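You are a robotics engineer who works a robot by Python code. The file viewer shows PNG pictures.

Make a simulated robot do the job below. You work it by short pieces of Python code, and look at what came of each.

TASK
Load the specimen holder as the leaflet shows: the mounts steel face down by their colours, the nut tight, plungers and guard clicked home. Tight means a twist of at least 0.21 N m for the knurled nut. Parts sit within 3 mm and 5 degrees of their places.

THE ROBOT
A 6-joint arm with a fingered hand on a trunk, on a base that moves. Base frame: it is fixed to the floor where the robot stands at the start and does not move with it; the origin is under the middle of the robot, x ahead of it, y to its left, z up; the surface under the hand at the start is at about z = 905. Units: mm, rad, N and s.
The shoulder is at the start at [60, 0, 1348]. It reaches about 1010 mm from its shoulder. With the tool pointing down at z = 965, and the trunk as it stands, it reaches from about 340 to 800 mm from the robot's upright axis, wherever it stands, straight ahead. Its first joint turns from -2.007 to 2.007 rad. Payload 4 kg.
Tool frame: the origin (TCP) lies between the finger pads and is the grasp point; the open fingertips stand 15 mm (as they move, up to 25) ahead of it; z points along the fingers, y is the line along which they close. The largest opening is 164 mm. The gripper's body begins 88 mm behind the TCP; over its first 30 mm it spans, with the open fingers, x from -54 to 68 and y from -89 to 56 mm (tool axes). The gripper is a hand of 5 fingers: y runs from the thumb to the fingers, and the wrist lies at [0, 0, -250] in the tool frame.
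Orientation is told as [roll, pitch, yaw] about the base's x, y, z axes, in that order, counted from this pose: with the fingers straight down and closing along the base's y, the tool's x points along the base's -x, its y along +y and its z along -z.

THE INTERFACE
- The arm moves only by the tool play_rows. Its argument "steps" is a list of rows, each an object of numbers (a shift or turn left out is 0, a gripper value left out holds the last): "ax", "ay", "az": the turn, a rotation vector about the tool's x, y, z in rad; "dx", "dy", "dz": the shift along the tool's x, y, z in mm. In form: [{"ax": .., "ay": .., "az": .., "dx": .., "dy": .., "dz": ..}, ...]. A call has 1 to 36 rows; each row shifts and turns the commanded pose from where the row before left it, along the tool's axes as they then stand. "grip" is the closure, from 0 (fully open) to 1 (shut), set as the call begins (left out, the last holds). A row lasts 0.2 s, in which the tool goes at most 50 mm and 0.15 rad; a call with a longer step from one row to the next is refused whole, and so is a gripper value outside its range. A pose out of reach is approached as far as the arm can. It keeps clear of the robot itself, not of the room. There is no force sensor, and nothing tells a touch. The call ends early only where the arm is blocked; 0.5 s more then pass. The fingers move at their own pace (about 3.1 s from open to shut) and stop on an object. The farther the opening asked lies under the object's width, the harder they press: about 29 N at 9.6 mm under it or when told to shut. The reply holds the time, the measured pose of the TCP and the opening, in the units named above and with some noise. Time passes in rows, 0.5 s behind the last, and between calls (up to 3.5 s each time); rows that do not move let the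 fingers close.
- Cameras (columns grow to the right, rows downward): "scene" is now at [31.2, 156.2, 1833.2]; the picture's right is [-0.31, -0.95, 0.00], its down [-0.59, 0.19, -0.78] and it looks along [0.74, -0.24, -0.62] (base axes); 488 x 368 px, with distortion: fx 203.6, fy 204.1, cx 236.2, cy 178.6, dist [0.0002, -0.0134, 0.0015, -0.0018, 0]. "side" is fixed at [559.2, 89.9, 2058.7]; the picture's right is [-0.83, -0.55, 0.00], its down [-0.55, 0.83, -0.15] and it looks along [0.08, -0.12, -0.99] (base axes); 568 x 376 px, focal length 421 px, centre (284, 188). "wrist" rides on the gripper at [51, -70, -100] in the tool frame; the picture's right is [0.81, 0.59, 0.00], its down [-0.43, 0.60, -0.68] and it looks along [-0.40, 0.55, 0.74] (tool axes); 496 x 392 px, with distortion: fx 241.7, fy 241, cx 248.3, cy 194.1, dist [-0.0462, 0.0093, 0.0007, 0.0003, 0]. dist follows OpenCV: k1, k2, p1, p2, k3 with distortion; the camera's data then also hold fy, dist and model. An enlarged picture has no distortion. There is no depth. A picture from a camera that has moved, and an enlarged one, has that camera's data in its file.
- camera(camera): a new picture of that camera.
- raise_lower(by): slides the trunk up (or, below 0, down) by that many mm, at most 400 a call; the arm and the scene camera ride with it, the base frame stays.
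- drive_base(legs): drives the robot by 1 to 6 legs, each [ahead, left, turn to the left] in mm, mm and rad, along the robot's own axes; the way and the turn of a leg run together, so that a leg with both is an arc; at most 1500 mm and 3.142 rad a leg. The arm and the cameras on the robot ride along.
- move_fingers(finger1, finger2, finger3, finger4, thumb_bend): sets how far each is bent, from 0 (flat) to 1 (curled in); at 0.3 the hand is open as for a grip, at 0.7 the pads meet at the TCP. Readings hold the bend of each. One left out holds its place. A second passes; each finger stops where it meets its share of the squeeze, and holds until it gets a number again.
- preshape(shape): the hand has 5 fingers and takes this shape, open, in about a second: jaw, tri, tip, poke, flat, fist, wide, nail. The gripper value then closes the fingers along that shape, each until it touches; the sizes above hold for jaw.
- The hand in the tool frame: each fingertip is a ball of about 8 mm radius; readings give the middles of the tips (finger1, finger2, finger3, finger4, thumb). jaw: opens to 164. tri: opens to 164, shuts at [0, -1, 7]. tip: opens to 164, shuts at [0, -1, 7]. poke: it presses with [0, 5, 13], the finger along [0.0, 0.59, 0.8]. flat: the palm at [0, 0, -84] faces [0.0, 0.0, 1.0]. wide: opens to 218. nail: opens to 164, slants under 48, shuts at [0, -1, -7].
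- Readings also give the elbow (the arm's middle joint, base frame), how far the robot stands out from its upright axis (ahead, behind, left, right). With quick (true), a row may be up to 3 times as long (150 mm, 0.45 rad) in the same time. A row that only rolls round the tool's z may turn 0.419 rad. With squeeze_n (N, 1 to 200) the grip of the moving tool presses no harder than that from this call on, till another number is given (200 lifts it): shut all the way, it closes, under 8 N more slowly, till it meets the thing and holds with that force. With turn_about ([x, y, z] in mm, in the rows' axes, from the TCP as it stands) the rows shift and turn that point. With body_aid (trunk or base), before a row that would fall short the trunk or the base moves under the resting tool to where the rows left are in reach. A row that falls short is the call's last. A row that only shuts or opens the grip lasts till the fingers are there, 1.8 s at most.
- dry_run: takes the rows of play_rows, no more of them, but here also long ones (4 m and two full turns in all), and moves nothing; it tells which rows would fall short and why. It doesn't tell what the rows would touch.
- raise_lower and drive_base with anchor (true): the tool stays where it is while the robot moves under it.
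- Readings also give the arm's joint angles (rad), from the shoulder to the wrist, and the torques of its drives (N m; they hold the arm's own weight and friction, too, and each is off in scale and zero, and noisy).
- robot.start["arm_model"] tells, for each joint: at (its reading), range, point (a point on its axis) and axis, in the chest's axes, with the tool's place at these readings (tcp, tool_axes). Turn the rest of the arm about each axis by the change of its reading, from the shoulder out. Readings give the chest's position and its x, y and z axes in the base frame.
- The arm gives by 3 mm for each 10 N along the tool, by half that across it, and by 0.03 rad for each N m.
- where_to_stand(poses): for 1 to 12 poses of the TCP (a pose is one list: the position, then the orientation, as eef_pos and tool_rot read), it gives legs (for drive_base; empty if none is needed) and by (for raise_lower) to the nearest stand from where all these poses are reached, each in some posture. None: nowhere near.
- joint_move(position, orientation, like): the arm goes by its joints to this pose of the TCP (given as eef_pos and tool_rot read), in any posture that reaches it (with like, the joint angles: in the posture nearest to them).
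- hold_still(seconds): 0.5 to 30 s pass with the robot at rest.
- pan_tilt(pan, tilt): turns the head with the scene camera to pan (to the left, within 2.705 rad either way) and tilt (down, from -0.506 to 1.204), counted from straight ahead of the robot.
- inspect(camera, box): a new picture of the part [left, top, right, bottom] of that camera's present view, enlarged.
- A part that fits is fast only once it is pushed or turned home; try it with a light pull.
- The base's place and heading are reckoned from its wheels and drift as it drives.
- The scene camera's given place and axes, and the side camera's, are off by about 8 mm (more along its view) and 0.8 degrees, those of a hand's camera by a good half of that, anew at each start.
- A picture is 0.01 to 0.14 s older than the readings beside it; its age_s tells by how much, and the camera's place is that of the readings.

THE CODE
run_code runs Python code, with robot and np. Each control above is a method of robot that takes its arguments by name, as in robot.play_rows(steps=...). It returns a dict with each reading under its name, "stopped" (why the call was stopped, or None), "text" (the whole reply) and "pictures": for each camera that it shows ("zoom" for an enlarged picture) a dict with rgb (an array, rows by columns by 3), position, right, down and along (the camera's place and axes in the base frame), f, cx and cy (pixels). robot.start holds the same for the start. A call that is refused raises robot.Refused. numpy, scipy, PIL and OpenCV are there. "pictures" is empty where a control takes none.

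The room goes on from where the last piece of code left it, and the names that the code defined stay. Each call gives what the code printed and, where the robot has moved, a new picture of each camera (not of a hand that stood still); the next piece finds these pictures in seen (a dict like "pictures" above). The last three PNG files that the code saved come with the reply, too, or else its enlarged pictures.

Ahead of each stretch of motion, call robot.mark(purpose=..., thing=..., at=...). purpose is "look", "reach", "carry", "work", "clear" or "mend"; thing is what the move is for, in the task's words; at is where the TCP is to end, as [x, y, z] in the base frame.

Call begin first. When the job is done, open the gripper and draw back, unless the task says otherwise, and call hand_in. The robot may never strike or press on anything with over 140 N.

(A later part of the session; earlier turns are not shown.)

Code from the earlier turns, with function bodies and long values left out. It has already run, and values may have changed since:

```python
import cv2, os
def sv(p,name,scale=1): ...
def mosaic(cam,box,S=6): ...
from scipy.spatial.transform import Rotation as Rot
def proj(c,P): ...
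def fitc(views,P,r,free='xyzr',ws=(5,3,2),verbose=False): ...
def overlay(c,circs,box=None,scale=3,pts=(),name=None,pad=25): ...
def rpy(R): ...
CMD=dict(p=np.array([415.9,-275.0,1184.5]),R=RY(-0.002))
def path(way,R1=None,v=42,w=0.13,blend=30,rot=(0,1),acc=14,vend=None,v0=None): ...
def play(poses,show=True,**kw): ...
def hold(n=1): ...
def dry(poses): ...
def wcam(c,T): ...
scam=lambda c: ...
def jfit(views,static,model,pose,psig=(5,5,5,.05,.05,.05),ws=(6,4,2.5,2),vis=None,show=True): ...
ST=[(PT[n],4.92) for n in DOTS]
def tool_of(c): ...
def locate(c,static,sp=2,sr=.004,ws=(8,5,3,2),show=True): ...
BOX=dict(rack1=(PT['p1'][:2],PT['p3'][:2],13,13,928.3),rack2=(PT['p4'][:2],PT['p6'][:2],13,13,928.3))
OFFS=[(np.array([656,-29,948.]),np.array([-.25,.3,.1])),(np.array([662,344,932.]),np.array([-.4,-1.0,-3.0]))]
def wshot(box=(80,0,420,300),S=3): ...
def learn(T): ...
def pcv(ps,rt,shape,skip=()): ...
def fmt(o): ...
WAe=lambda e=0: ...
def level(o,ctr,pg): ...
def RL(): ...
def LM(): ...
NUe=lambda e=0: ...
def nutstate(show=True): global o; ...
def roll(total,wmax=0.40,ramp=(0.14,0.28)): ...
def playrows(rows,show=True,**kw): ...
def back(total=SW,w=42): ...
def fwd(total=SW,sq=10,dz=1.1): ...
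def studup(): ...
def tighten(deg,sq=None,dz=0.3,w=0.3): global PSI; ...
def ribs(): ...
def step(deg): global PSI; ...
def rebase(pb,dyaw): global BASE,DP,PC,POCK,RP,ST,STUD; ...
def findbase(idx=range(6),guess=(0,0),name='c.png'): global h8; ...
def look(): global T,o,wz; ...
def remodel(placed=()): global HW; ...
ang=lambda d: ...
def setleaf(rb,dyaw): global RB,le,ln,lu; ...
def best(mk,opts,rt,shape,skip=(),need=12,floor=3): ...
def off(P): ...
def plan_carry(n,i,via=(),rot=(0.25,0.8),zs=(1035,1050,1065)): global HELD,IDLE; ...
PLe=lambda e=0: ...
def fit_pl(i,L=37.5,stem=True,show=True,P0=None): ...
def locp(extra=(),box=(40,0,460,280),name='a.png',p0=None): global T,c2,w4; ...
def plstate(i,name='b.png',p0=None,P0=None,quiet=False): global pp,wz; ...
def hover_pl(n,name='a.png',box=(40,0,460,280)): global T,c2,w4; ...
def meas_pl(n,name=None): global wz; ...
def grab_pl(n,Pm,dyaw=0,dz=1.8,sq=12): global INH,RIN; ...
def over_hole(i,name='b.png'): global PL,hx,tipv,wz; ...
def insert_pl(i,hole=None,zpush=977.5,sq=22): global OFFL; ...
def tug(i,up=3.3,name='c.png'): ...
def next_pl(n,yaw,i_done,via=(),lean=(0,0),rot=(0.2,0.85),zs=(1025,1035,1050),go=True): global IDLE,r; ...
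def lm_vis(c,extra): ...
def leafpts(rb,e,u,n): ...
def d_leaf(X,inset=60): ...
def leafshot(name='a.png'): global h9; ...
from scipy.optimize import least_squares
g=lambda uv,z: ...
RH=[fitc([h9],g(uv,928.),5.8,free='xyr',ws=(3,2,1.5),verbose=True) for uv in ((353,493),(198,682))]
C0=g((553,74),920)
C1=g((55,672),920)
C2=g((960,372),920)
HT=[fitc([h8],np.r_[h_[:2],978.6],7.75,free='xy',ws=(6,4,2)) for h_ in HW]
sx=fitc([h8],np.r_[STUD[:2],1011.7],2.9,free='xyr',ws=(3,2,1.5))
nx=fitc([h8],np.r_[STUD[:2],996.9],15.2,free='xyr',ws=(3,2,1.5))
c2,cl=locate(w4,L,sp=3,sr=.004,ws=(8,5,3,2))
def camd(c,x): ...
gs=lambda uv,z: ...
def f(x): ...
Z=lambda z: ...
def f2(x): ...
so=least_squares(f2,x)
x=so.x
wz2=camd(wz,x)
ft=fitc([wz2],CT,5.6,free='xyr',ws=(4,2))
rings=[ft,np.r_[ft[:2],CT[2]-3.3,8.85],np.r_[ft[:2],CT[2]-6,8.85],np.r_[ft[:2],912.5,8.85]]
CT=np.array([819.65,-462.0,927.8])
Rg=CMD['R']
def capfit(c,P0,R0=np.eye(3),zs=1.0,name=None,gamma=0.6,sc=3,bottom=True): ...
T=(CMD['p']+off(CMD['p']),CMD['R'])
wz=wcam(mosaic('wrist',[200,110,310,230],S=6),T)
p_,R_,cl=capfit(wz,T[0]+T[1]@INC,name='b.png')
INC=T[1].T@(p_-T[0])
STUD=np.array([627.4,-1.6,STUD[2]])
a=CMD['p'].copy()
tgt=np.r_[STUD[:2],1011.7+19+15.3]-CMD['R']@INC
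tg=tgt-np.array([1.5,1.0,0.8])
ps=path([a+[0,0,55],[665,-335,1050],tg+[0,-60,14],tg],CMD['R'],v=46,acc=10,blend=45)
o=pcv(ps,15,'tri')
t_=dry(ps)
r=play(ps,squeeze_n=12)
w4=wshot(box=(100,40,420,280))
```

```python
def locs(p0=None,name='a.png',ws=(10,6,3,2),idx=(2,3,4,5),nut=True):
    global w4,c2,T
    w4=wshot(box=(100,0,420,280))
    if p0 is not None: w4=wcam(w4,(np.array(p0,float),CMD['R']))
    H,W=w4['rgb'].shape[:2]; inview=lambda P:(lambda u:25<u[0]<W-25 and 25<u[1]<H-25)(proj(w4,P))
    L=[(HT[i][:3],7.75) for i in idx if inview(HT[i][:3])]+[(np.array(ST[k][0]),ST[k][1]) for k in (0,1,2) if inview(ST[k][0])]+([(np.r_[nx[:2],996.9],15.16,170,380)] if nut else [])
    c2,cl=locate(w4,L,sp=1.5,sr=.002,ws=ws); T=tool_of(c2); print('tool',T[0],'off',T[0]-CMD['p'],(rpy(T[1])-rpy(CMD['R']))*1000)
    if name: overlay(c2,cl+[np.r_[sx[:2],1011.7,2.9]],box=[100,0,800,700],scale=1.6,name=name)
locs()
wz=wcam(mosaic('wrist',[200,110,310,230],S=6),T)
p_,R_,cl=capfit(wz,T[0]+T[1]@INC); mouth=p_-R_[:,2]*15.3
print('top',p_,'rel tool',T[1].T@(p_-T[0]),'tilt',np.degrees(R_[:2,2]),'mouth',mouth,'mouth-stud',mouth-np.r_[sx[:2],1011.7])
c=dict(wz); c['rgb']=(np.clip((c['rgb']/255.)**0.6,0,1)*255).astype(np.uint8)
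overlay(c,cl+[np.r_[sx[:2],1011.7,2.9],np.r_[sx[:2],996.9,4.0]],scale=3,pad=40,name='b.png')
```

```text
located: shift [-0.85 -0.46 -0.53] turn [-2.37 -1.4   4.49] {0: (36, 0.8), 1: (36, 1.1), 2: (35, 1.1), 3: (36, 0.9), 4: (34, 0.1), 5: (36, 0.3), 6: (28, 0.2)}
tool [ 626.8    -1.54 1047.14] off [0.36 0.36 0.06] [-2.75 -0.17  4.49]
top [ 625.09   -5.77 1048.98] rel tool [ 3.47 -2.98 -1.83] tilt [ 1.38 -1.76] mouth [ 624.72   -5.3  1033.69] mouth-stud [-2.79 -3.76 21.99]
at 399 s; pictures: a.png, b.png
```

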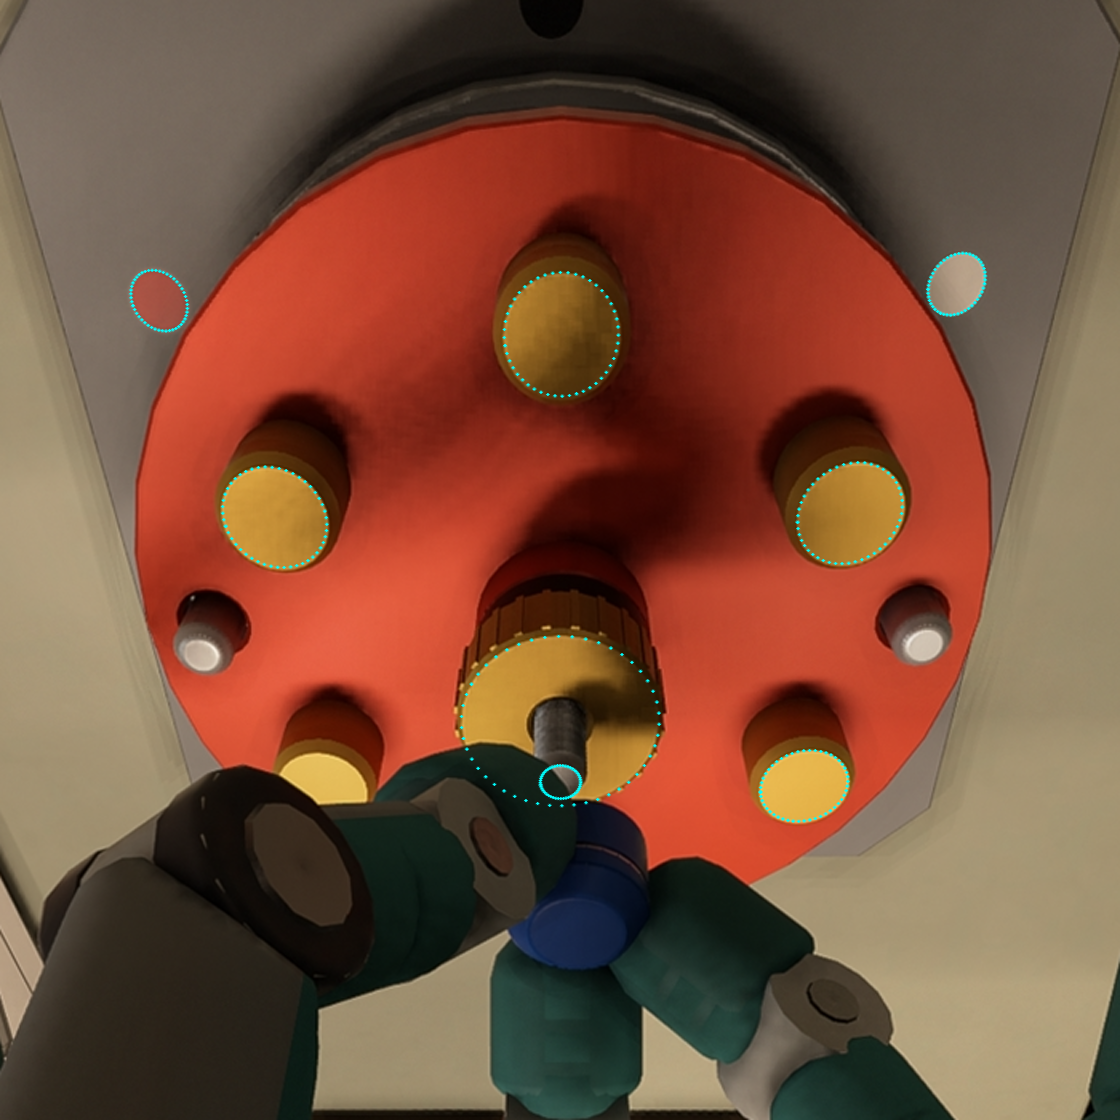

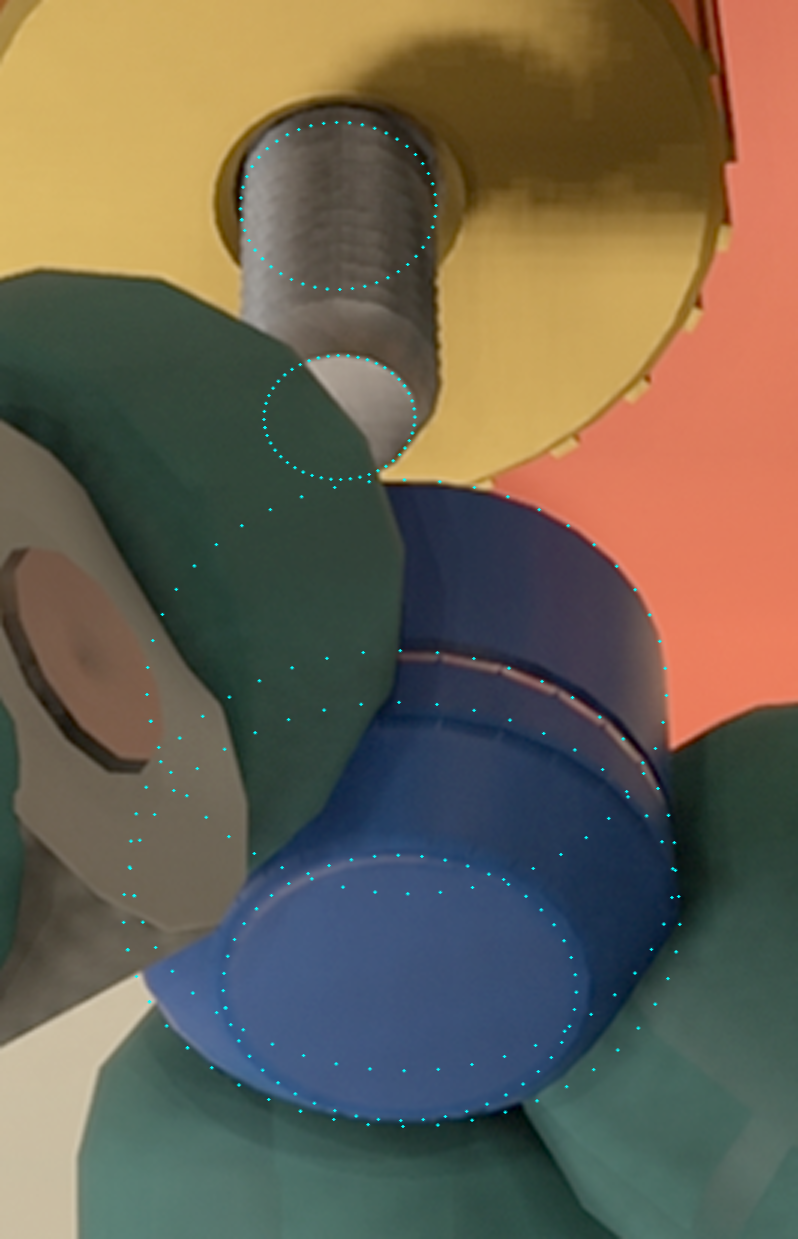

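```python
sc=scam(mosaic('scene',[190,222,232,272]))
im=(np.clip((sc['rgb']/255.)**0.7,0,1)*255).astype(np.uint8); sv(cv2.resize(im,None,fx=4.5,fy=4.5,interpolation=cv2.INTER_CUBIC),'a.png'); print(sc['position'],sc['rgb'].shape)
c=dict(wz); c['rgb']=(np.clip((c['rgb']/255.)**0.5,0,1)*255).astype(np.uint8)
sv(cv2.resize(c['rgb'][300:600,200:480],None,fx=4.5,fy=4.5,interpolation=cv2.INTER_CUBIC),'b.png')
```

```text
[ 154.06   46.28 1717.  ] (300, 252, 3)
at 399 s; pictures: a.png, b.png
```

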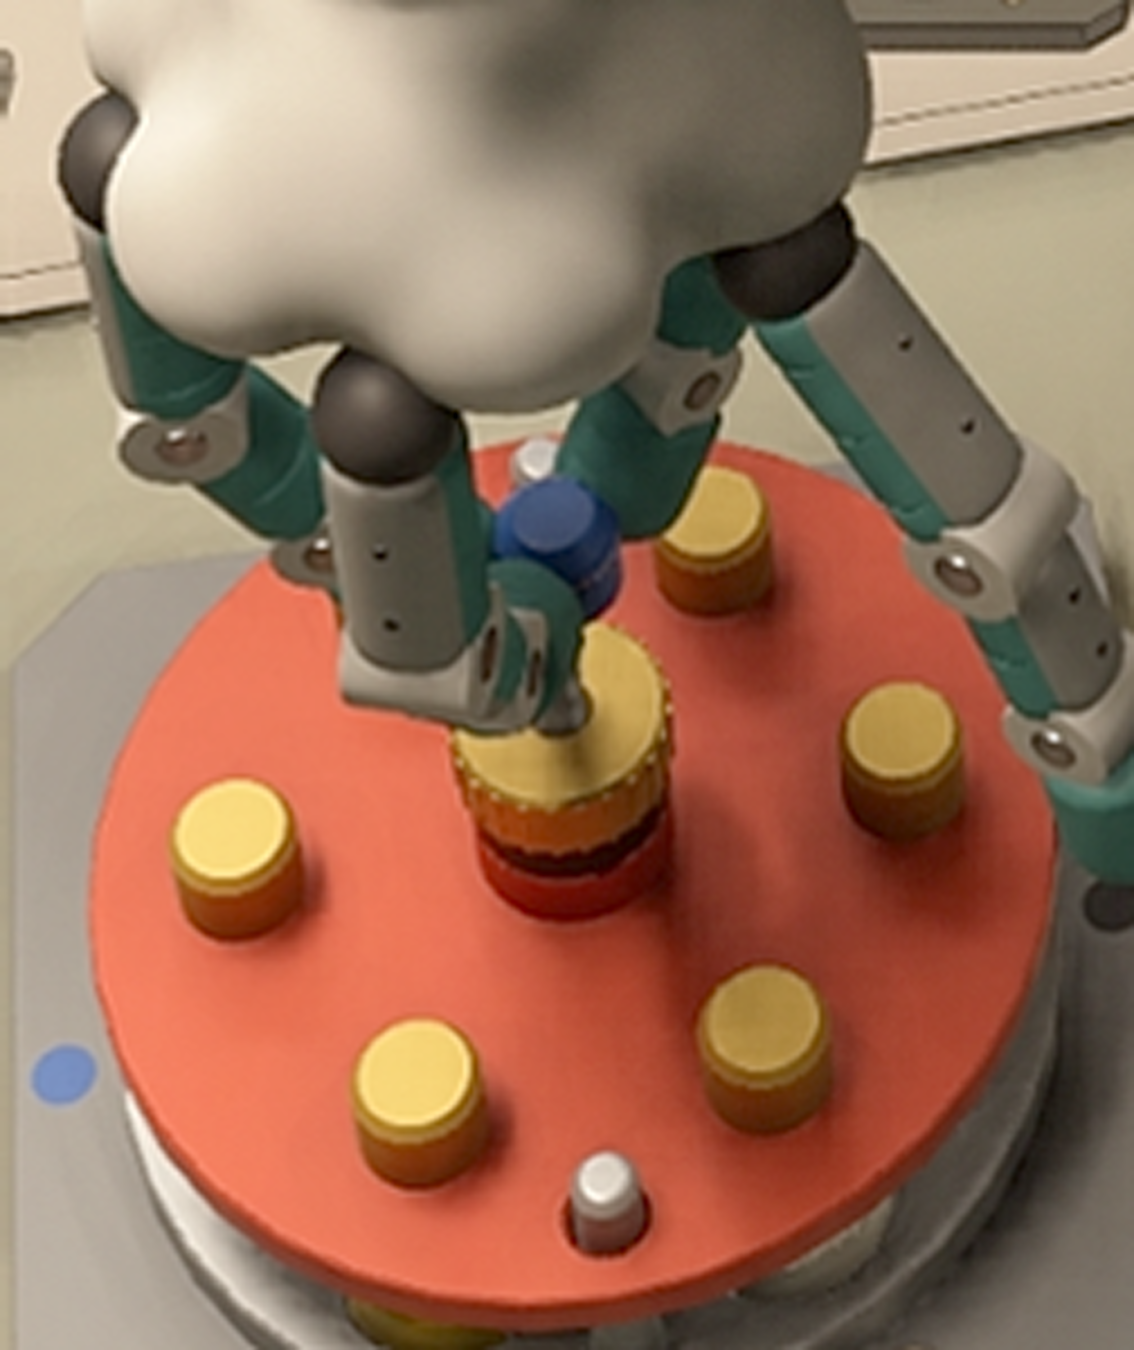

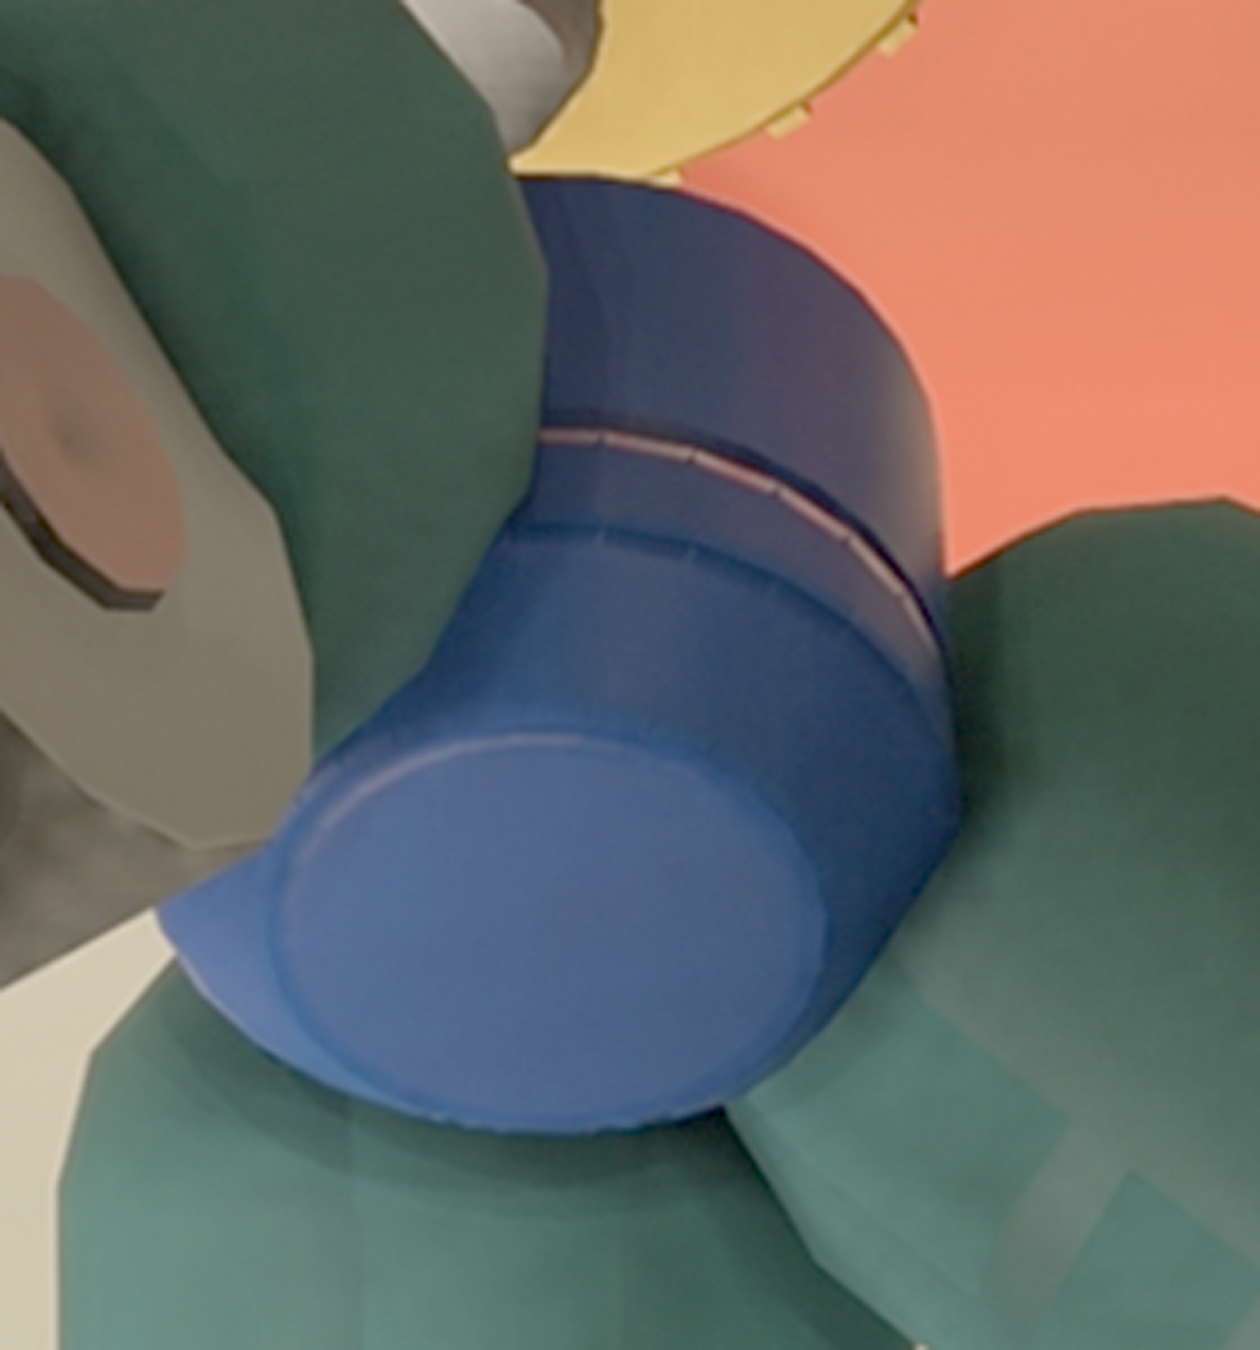

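```python
LS=[(HT[i][:3],7.75) for i in (1,2,3,4)]+[(np.r_[nx[:2],996.9],15.16,120,330),(np.array(ST[4][0]),ST[4][1])]
sc2,cls=locate(sc,LS,sp=3,sr=.003,ws=(10,6,3,2,1.5))
def ringd(c,pts,P,R,z,r):
    a=np.linspace(0,2*np.pi,721); X=P+(np.stack([r*np.cos(a),r*np.sin(a),-z+0*a],-1))@R.T; U=proj(c,X); ctr=proj(c,P-R[:,2]*z)
    out=[]
    for q in pts:
        d=np.linalg.norm(U-q,axis=1); k=d.argmin(); t=U[(k+1)%720]-U[k-1]; n=np.array([t[1],-t[0]])/np.linalg.norm(t); out.append((q-U[k])@n)
    return np.array(out)
W_=lambda L_:np.array(L_,float)/4.5+[200,300]-0.39; S_=lambda L_:np.array(L_,float)/4.5-0.39
obs=[(wz,W_([(275,920),(828,930),(550,733),(555,1120),(340,800),(760,795)]),0,5.8,1.0),
     (wz,W_([(605,533),(695,550),(850,640),(915,705),(958,800),(158,910),(215,1005),(310,1080)]),3.3,8.85,1.0),
     (wz,W_([(545,437),(603,437),(693,457),(778,490),(848,540),(905,597)]),6.0,8.85,1.0),
     (wz,W_([(520,175),(600,178),(680,190),(760,222),(860,295),(920,380)]),15.3,8.85,1.0),
     (sc2,S_([(515,513),(592,515),(553,481),(553,549)]),0,5.7,0.5),
     (sc2,S_([(497,530),(621,530),(600,492),(510,497)]),3.3,8.85,0.6),
     (sc2,S_([(590,618),(610,605),(622,582)]),15.3,8.85,0.6)]
def fc(x):
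    R=Rot.from_rotvec([x[3],x[4],0]).as_matrix()
    return np.concatenate([ringd(c,pts,x[:3],R,z,r_)/s for c,pts,z,r_,s in obs])
so=least_squares(fc,np.r_[T[0]+T[1]@INC,0,0],loss='soft_l1',diff_step=None,x_scale=[1,1,1,.02,.02]); p_=so.x[:3]; R_=Rot.from_rotvec([*so.x[3:],0]).as_matrix(); mouth=p_-R_[:,2]*15.3
print(so.fun.round(1)); print('sd',np.sqrt(np.diag(np.linalg.inv(so.jac.T@so.jac))).round(3))
print('top',p_,'rel tool',T[1].T@(p_-T[0]),'tilt',np.degrees(R_[:2,2]),'mouth',mouth,'mouth-stud',mouth-np.r_[sx[:2],1011.7])
rings=[np.r_[p_-R_[:,2]*z,r_,R_[:,2]] for z,r_ in ((0,5.75),(3.3,8.85),(6,8.85),(15.3,8.85))]
c=dict(wz); c['rgb']=(np.clip((c['rgb']/255.)**0.55,0,1)*255).astype(np.uint8); overlay(c,rings,scale=4,pad=25,name='b.png')
overlay(sc2,[rings[0],rings[1],rings[3]]+cls,box=[25,85,225,265],scale=6,name='a.png')
```

```text
located: shift [ 0.01 -1.49 -0.54] turn [ 1.07 -0.6  -4.86] {0: (36, 0.3), 1: (36, 0.3), 2: (36, 0.5), 3: (36, 0.3), 4: (36, 0.2), 5: (36, 0.1)}
[-0.1 -1.8 -0.3  2.9 -0.6 -2.5  2.4  2.2  3.7  1.9 -0.4  0.  -1.3 -2.3 -0.1 -0.7 -0.2 -0.3  0.4 -0.2 -0.1  0.3 -0.4 -0.1  0.  -0.6  1.1  0.2  1.5 -1.6  1.8
 -1.7  1.7  1.1  1.1  0.2  0.1]
sd [0.06 0.23 0.3  0.01 0.01]
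top [ 625.14   -4.21 1047.36] rel tool [ 2.71 -1.61 -0.22] tilt [ 1.2 -0.1] mouth [ 624.82   -4.19 1032.06] mouth-stud [-2.69 -2.65 20.36]
at 399 s; pictures: b.png, a.png
```

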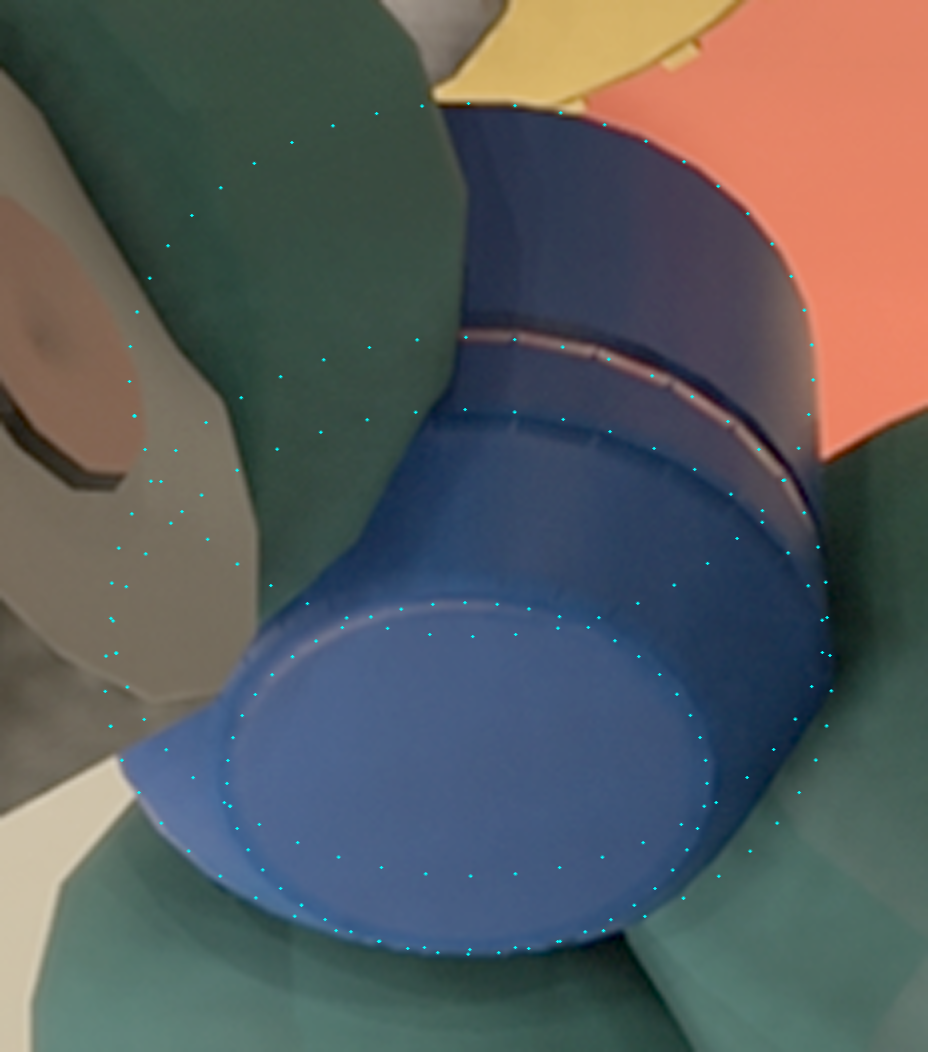

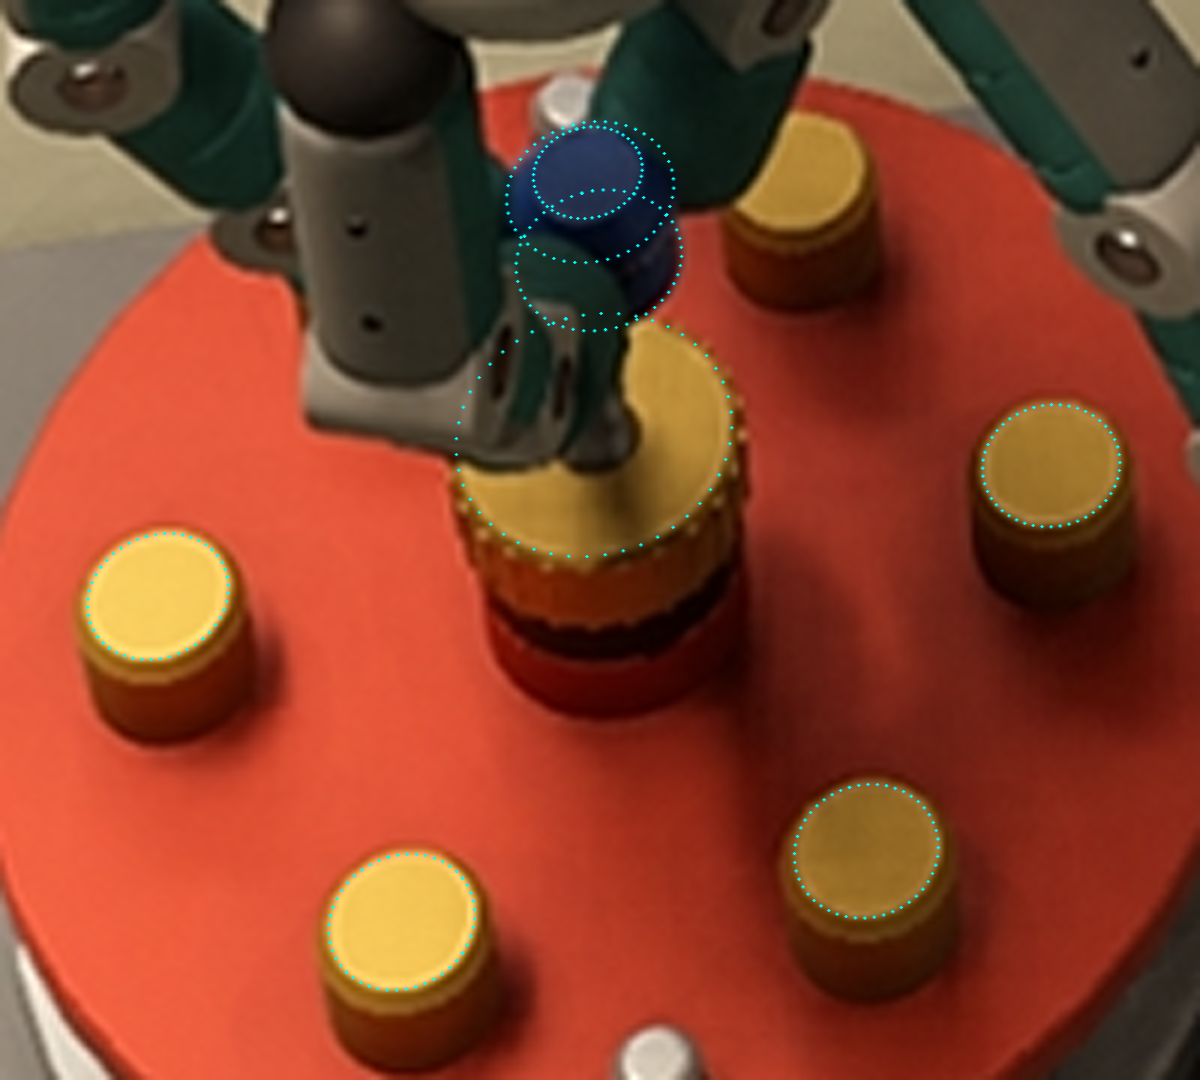

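```python
CAPH=(T[1].T@(p_+[0,0.25,-0.3]-T[0]),T[1].T@R_); learn(T); a=CMD['p'].copy(); d=np.array([2.7,2.4,-18.0])
robot.mark(purpose='carry',thing='guard',at=(T[0]+[2.7,2.4,-29]).tolist())
r=play(path([a+[2.7,2.4,-8],a+d],v=6,acc=3,blend=4)); print(r['fingertips'])
locs(p0=T[0]+d,name=None)
wz=wcam(mosaic('wrist',[200,110,310,230],S=6),T)
p_=T[0]+T[1]@CAPH[0]; R_=T[1]@CAPH[1]; mouth=p_-R_[:,2]*15.3; print('mouth-stud',mouth-np.r_[sx[:2],1011.7])
rings=[np.r_[p_-R_[:,2]*z,r_,R_[:,2]] for z,r_ in ((0,5.75),(3.3,8.85),(6,8.85),(15.3,8.85))]
c=dict(wz); c['rgb']=(np.clip((c['rgb']/255.)**0.55,0,1)*255).astype(np.uint8); overlay(c,rings+[np.r_[sx[:2],996.9,5.0]],scale=3,pad=35,name='b.png')
sc=scam(mosaic('scene',[190,222,232,272])); sc2,cls=locate(sc,LS,sp=3,sr=.003,ws=(10,6,3,2,1.5))
sc2['rgb']=(np.clip((sc2['rgb']/255.)**0.65,0,1)*255).astype(np.uint8); overlay(sc2,[rings[0],rings[3]],box=[75,95,175,215],scale=9,name='a.png')
```

```text
t 400.6 stopped None pos [629.0, 3.2, 1028.7] cmd [ 629.1    0.5 1029.1] rot [-0.002, -0.002, 0.482] cmdrot [0.0, 0.0, 0.471] w 13.2 q [-0.239, 0.354, 0.0, 2.059, 0.0, 0.724, -1.81] tq [-0.42, -17.67, 0.84, -6.43, -0.11, -0.1, 0.05]
[[87.9, -29.6, 5.2], [8.4, 10.9, 6.2], [-7.6, 8.7, 6.0], [-89.1, -29.1, 5.5], [0.7, -11.3, 5.3]]
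 located: shift [-0.06  0.    0.49] turn [-2.58 -1.27  4.8 ] {0: (36, 0.9), 1: (36, 1.2), 2: (35, 1.1), 3: (36, 1.0), 4: (33, 0.1), 5: (36, 0.3), 6: (26, 0.2)}
tool [ 629.1     0.67 1029.39] off [-0.04  0.16  0.32] [-2.88  0.05  4.8 ]
mouth-stud [-0.39 -0.2   2.32]
 located: shift [-0.06 -1.36 -0.65] turn [ 1.08 -0.73 -5.14] {0: (36, 0.3), 1: (36, 0.4), 2: (32, 0.5), 3: (35, 0.4), 4: (33, 0.3), 5: (36, 0.1)}
at 401 s; pictures: scene, wrist, side, b.png, a.png
```

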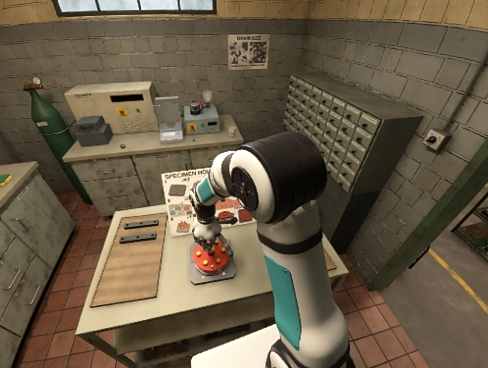

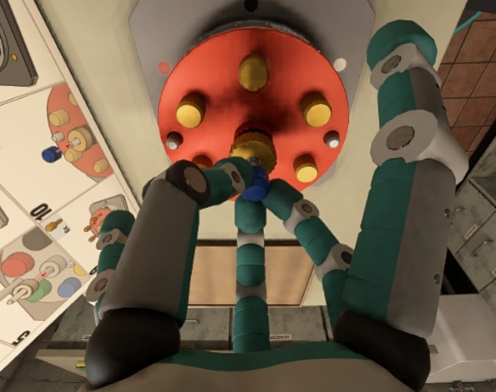

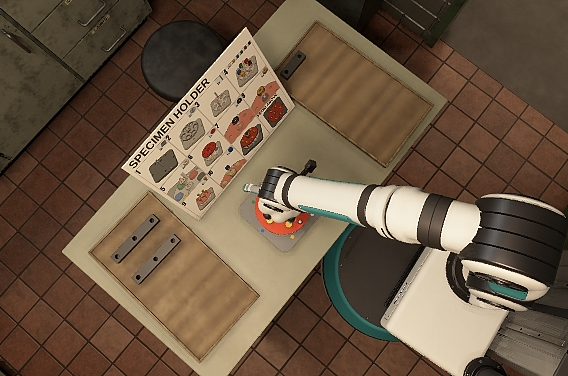

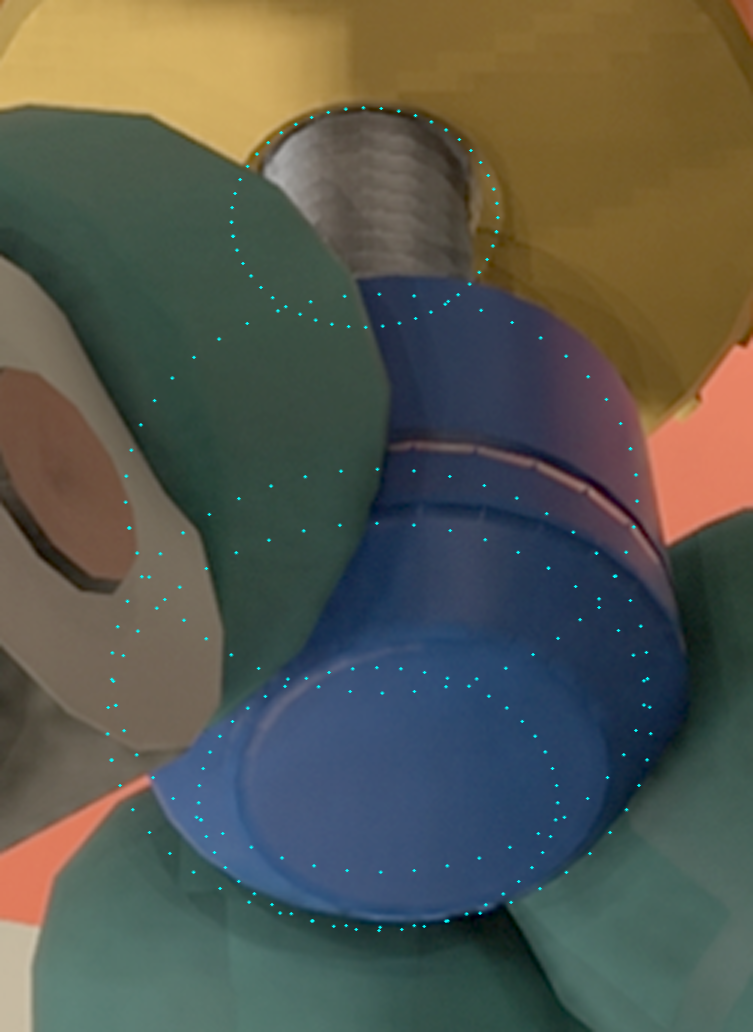

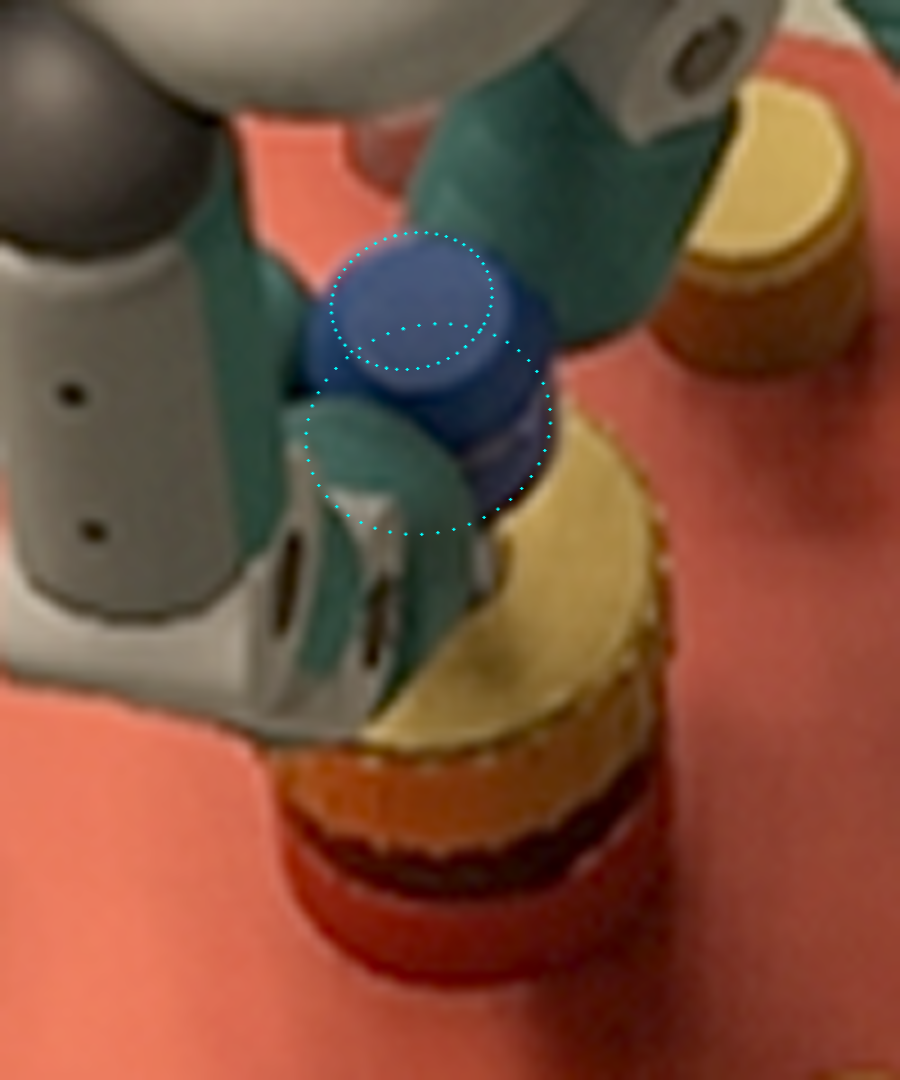

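```python
c=dict(wz); c['rgb']=(np.clip((c['rgb']/255.)**0.5,0,1)*255).astype(np.uint8)
sv(cv2.resize(c['rgb'][300:600,220:500],None,fx=4.5,fy=4.5,interpolation=cv2.INTER_CUBIC),'b.png')
sv(cv2.resize(sc2['rgb'][100:190,85:165],None,fx=12,fy=12,interpolation=cv2.INTER_CUBIC),'a.png')
```

```text
at 401 s; pictures: b.png, a.png
```

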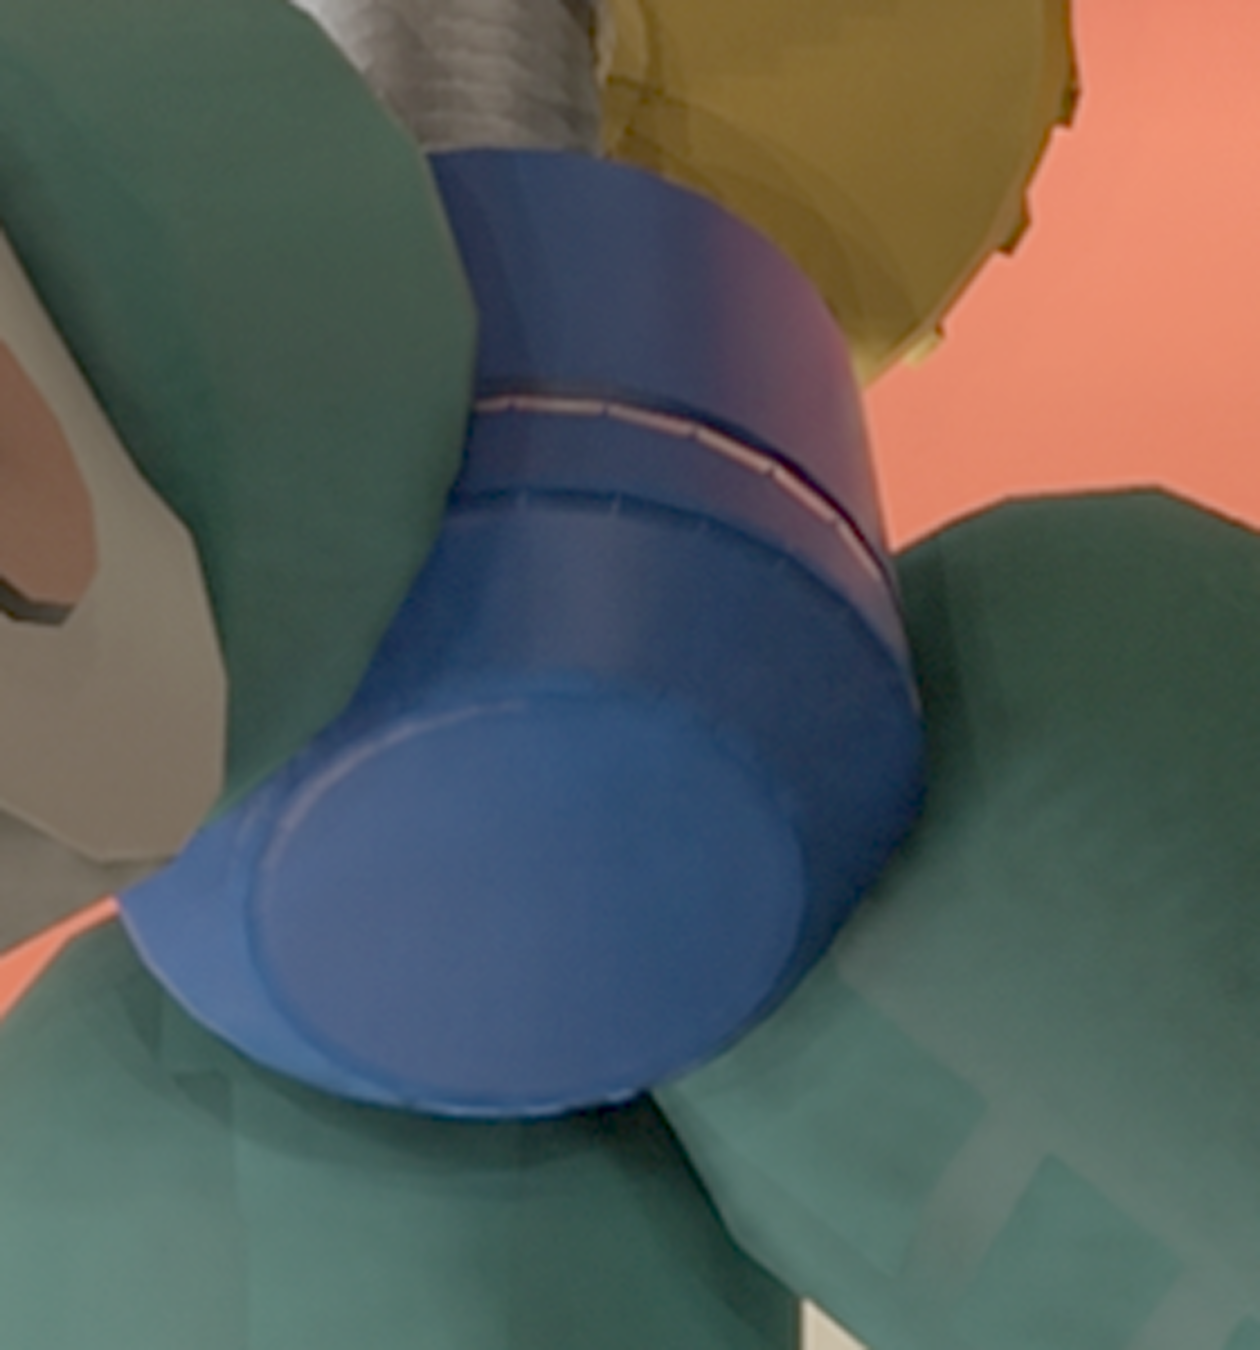

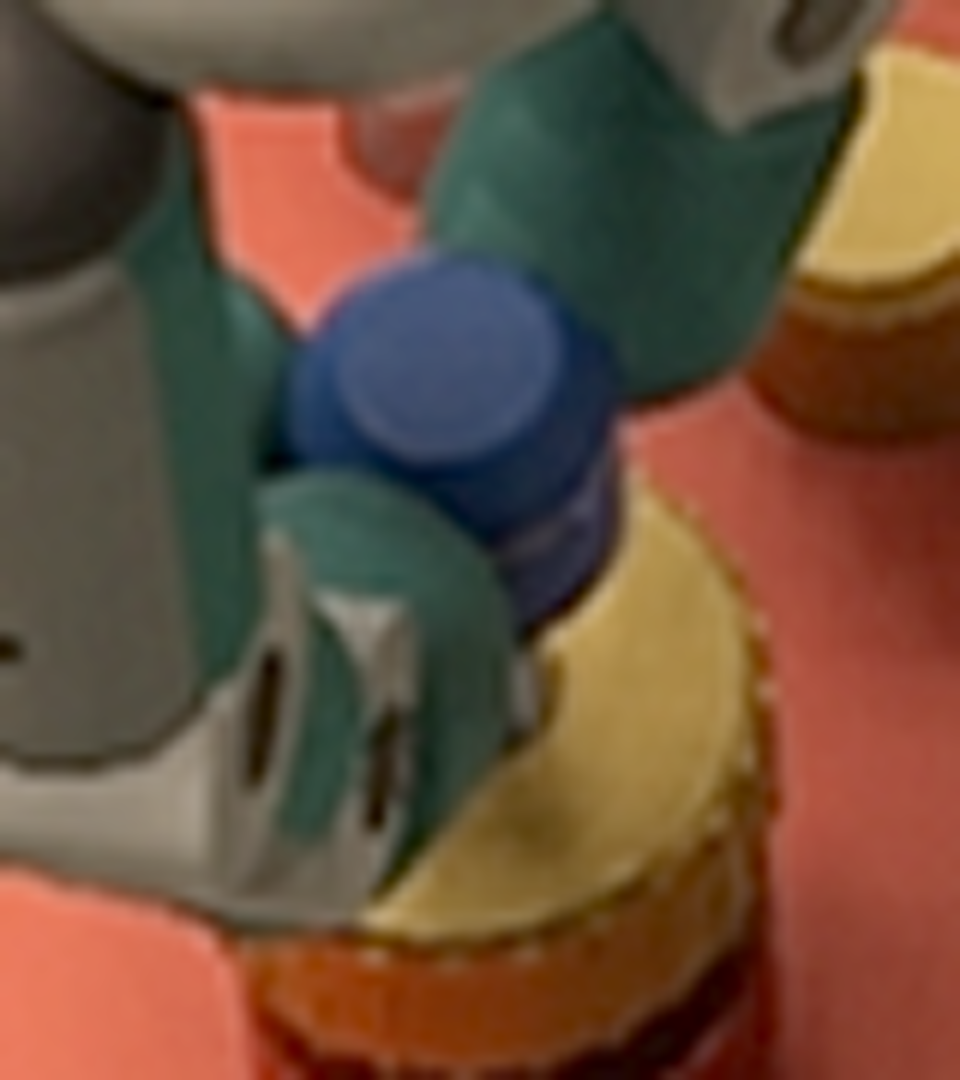

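```python
W_=lambda L_:np.array(L_,float)/4.5+[220,300]-0.39; S_=lambda L_:np.array(L_,float)/12+[85,100]-0.46
obs=[(wz,W_([(253,900),(805,880),(530,697),(500,1108),(340,760),(320,1040),(760,1000)]),0,5.8,1.0),
     (wz,W_([(455,503),(522,493),(617,498),(705,518),(785,555),(860,615),(920,720),(922,790),(118,898),(180,1000),(290,1078)]),3.3,8.85,1.0),
     (wz,W_([(478,407),(513,403),(607,408),(695,430),(772,469),(836,520)]),6.0,8.85,1.0),
     (wz,W_([(430,153),(500,148),(600,157),(690,190),(770,240),(830,310)]),15.3,8.85,1.0),
     (sc2,S_([(337,368),(560,352),(450,258),(450,462)]),0,5.75,0.5),
     (sc2,S_([(286,400),(622,385),(330,325),(570,300)]),3.3,8.85,0.6),
     (sc2,S_([(540,635),(595,585),(625,515)]),15.3,8.85,0.6)]
so=least_squares(fc,np.r_[p_,0,0],loss='soft_l1',x_scale=[1,1,1,.02,.02]); p_=so.x[:3]; R_=Rot.from_rotvec([*so.x[3:],0]).as_matrix(); mouth=p_-R_[:,2]*15.3
print(so.fun.round(1))
print('top',p_,'rel tool',T[1].T@(p_-T[0]),'tilt',np.degrees(R_[:2,2]),'mouth',mouth,'mouth-stud',mouth-np.r_[sx[:2],1011.7])
rings=[np.r_[p_-R_[:,2]*z,r_,R_[:,2]] for z,r_ in ((0,5.75),(3.3,8.85),(6,8.85),(15.3,8.85))]
overlay(c,rings,scale=4,pad=25,name='b.png'); overlay(sc2,[rings[0],rings[1],rings[3]],box=[85,100,165,190],scale=10,name='a.png')
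```

```text
[-0.3 -1.4 -1.1  0.1 -1.   1.4 -0.2  2.2  1.4  1.4  1.   0.8  0.3 -0.6  0.4 -0.6 -1.8 -2.8 -0.4 -0.8 -0.9 -0.8 -0.3 -0.3 -0.  -0.  -0.4  0.1 -0.3 -0.4 -0.8
 -0.6 -0.8 -1.4 -0.3 -0.6  2.   2.   0.3  0.7  0.5]
top [ 625.87   -2.58 1029.59] rel tool [ 4.36 -1.4  -0.19] tilt [-2.86 -0.13] mouth [ 626.64   -2.54 1014.31] mouth-stud [-0.86 -1.01  2.61]
at 401 s; pictures: b.png, a.png
```

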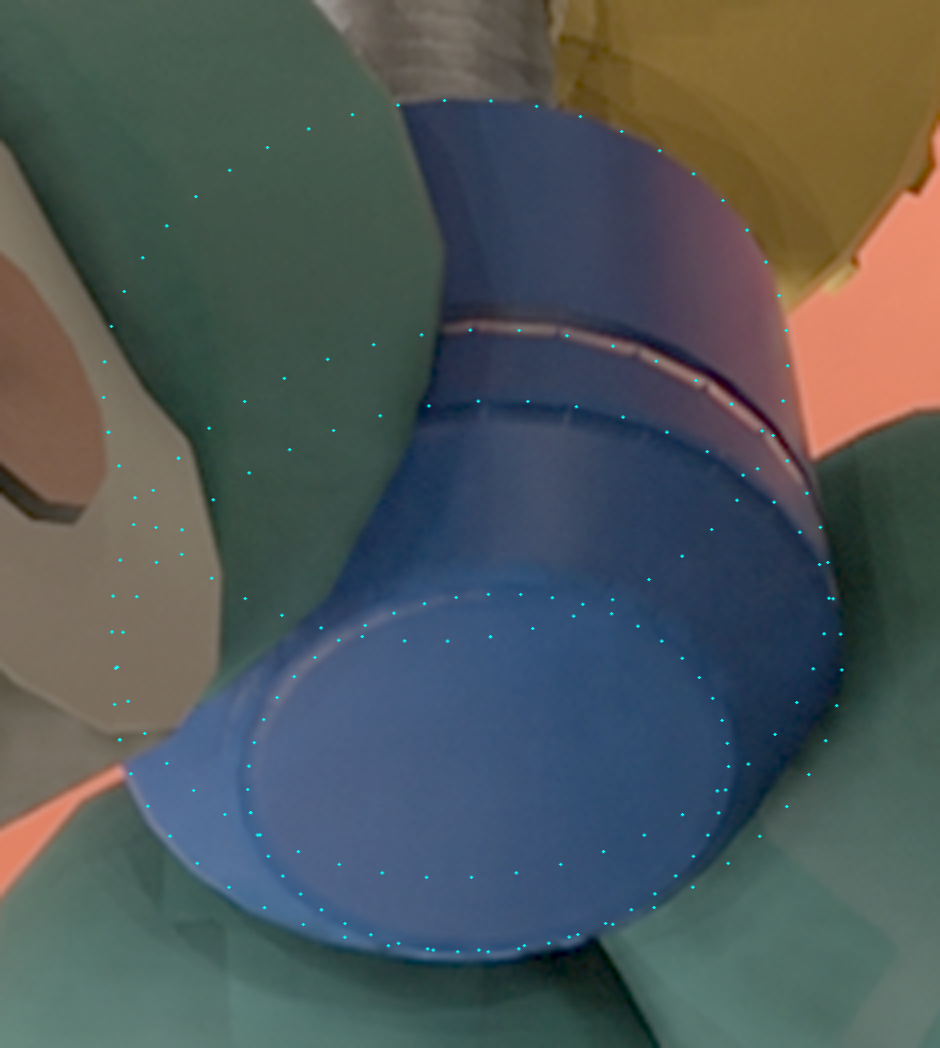

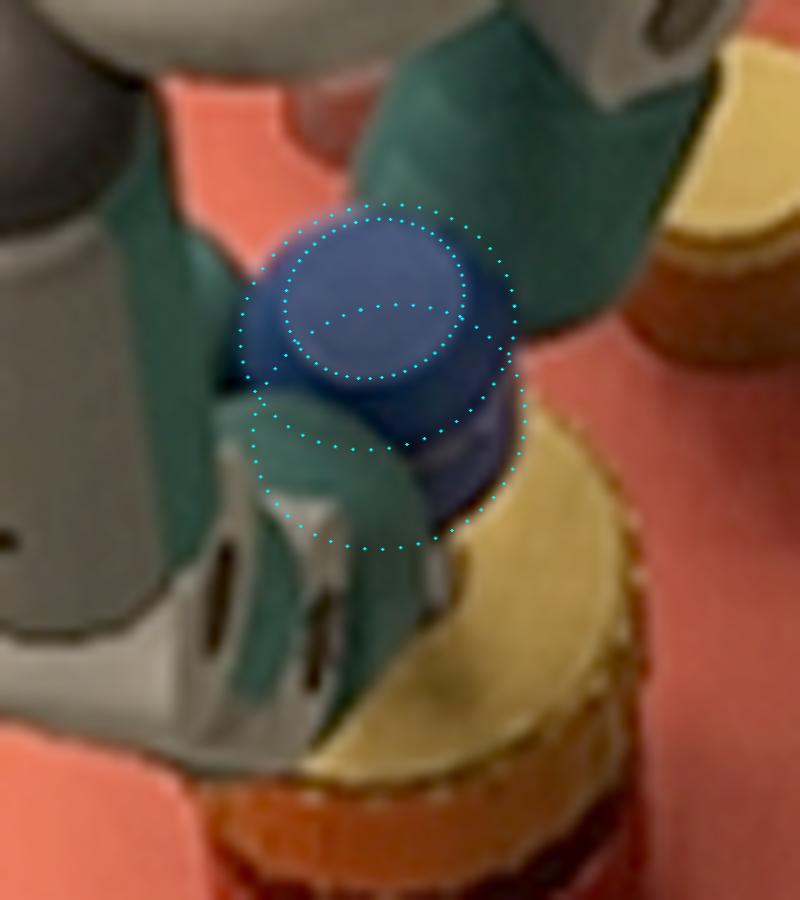

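```python
a=CMD['p'].copy(); t0=T[0].copy()
robot.mark(purpose='work',thing='guard',at=(t0+[1.8,1.0,-12]).tolist())
ps=path([a+[1.3,1.0,-1.2],a+[1.3,1.0,-5.5],a+[1.8,1.0,-10],a+[1.8,1.0,-16]],v=3,acc=1.5,blend=1,v0=1.5); print(len(ps))
r=play(ps); print(r['fingertips'])
locs(p0=t0+[1.8,1,-12],name=None,nut=False)
wz=wcam(mosaic('wrist',[200,110,310,230],S=6),T)
p_,R_,cl=capfit(wz,np.r_[sx[:2],1017.7],name='b.png',zs=2); print('top',p_,'vs stud',p_-np.r_[sx[:2],1011.7],'tilt',np.degrees(R_[:2,2]),'rel tool',T[1].T@(p_-T[0]))
sc=scam(mosaic('scene',[190,222,232,272])); sc2,cls=locate(sc,LS[:4]+LS[5:],sp=3,sr=.003,ws=(10,6,3,2,1.5))
sc2['rgb']=(np.clip((sc2['rgb']/255.)**0.65,0,1)*255).astype(np.uint8); overlay(sc2,[np.r_[sx[:2],1017.7,5.75],np.r_[sx[:2],1002.4,8.85]],box=[75,95,175,215],scale=9,name='a.png')
```

```text
6
t 402.3 stopped None pos [630.6, 5.2, 1014.5] cmd [ 630.9    1.5 1013.1] rot [-0.002, -0.004, 0.482] cmdrot [0.0, 0.0, 0.471] w 13.6 q [-0.239, 0.386, 0.0, 2.058, 0.0, 0.693, -1.81] tq [-0.61, -14.22, 0.8, -4.71, -0.15, 0.08, 0.11]
[[89.2, -28.5, 5.2], [6.8, 10.1, 4.8], [-5.6, 8.1, 5.2], [-89.1, -29.1, 5.5], [-0.7, -11.7, 5.0]]
 located: shift [ 0.44  0.04 -2.1 ] turn [-1.45 -1.67  3.45] {0: (36, 0.7), 1: (36, 1.0), 2: (35, 0.5), 3: (36, 0.9), 4: (35, 1.5), 5: (32, 0.3)}
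tool [ 631.18    1.61 1015.18] off [0.23 0.1  2.11] [-2.05 -0.83  3.45]
top [ 627.33   -3.68 1019.73] vs stud [-0.17 -2.14  8.03] tilt [ 0.66 -1.71] rel tool [ 5.83 -2.95 -4.55]
 located: shift [-0.61 -1.1  -1.09] turn [ 0.72 -1.34 -4.86] {0: (36, 0.3), 1: (36, 0.3), 2: (32, 0.5), 3: (31, 0.3), 4: (36, 0.1)}
at 402 s; pictures: scene, wrist, side, b.png, a.png
```

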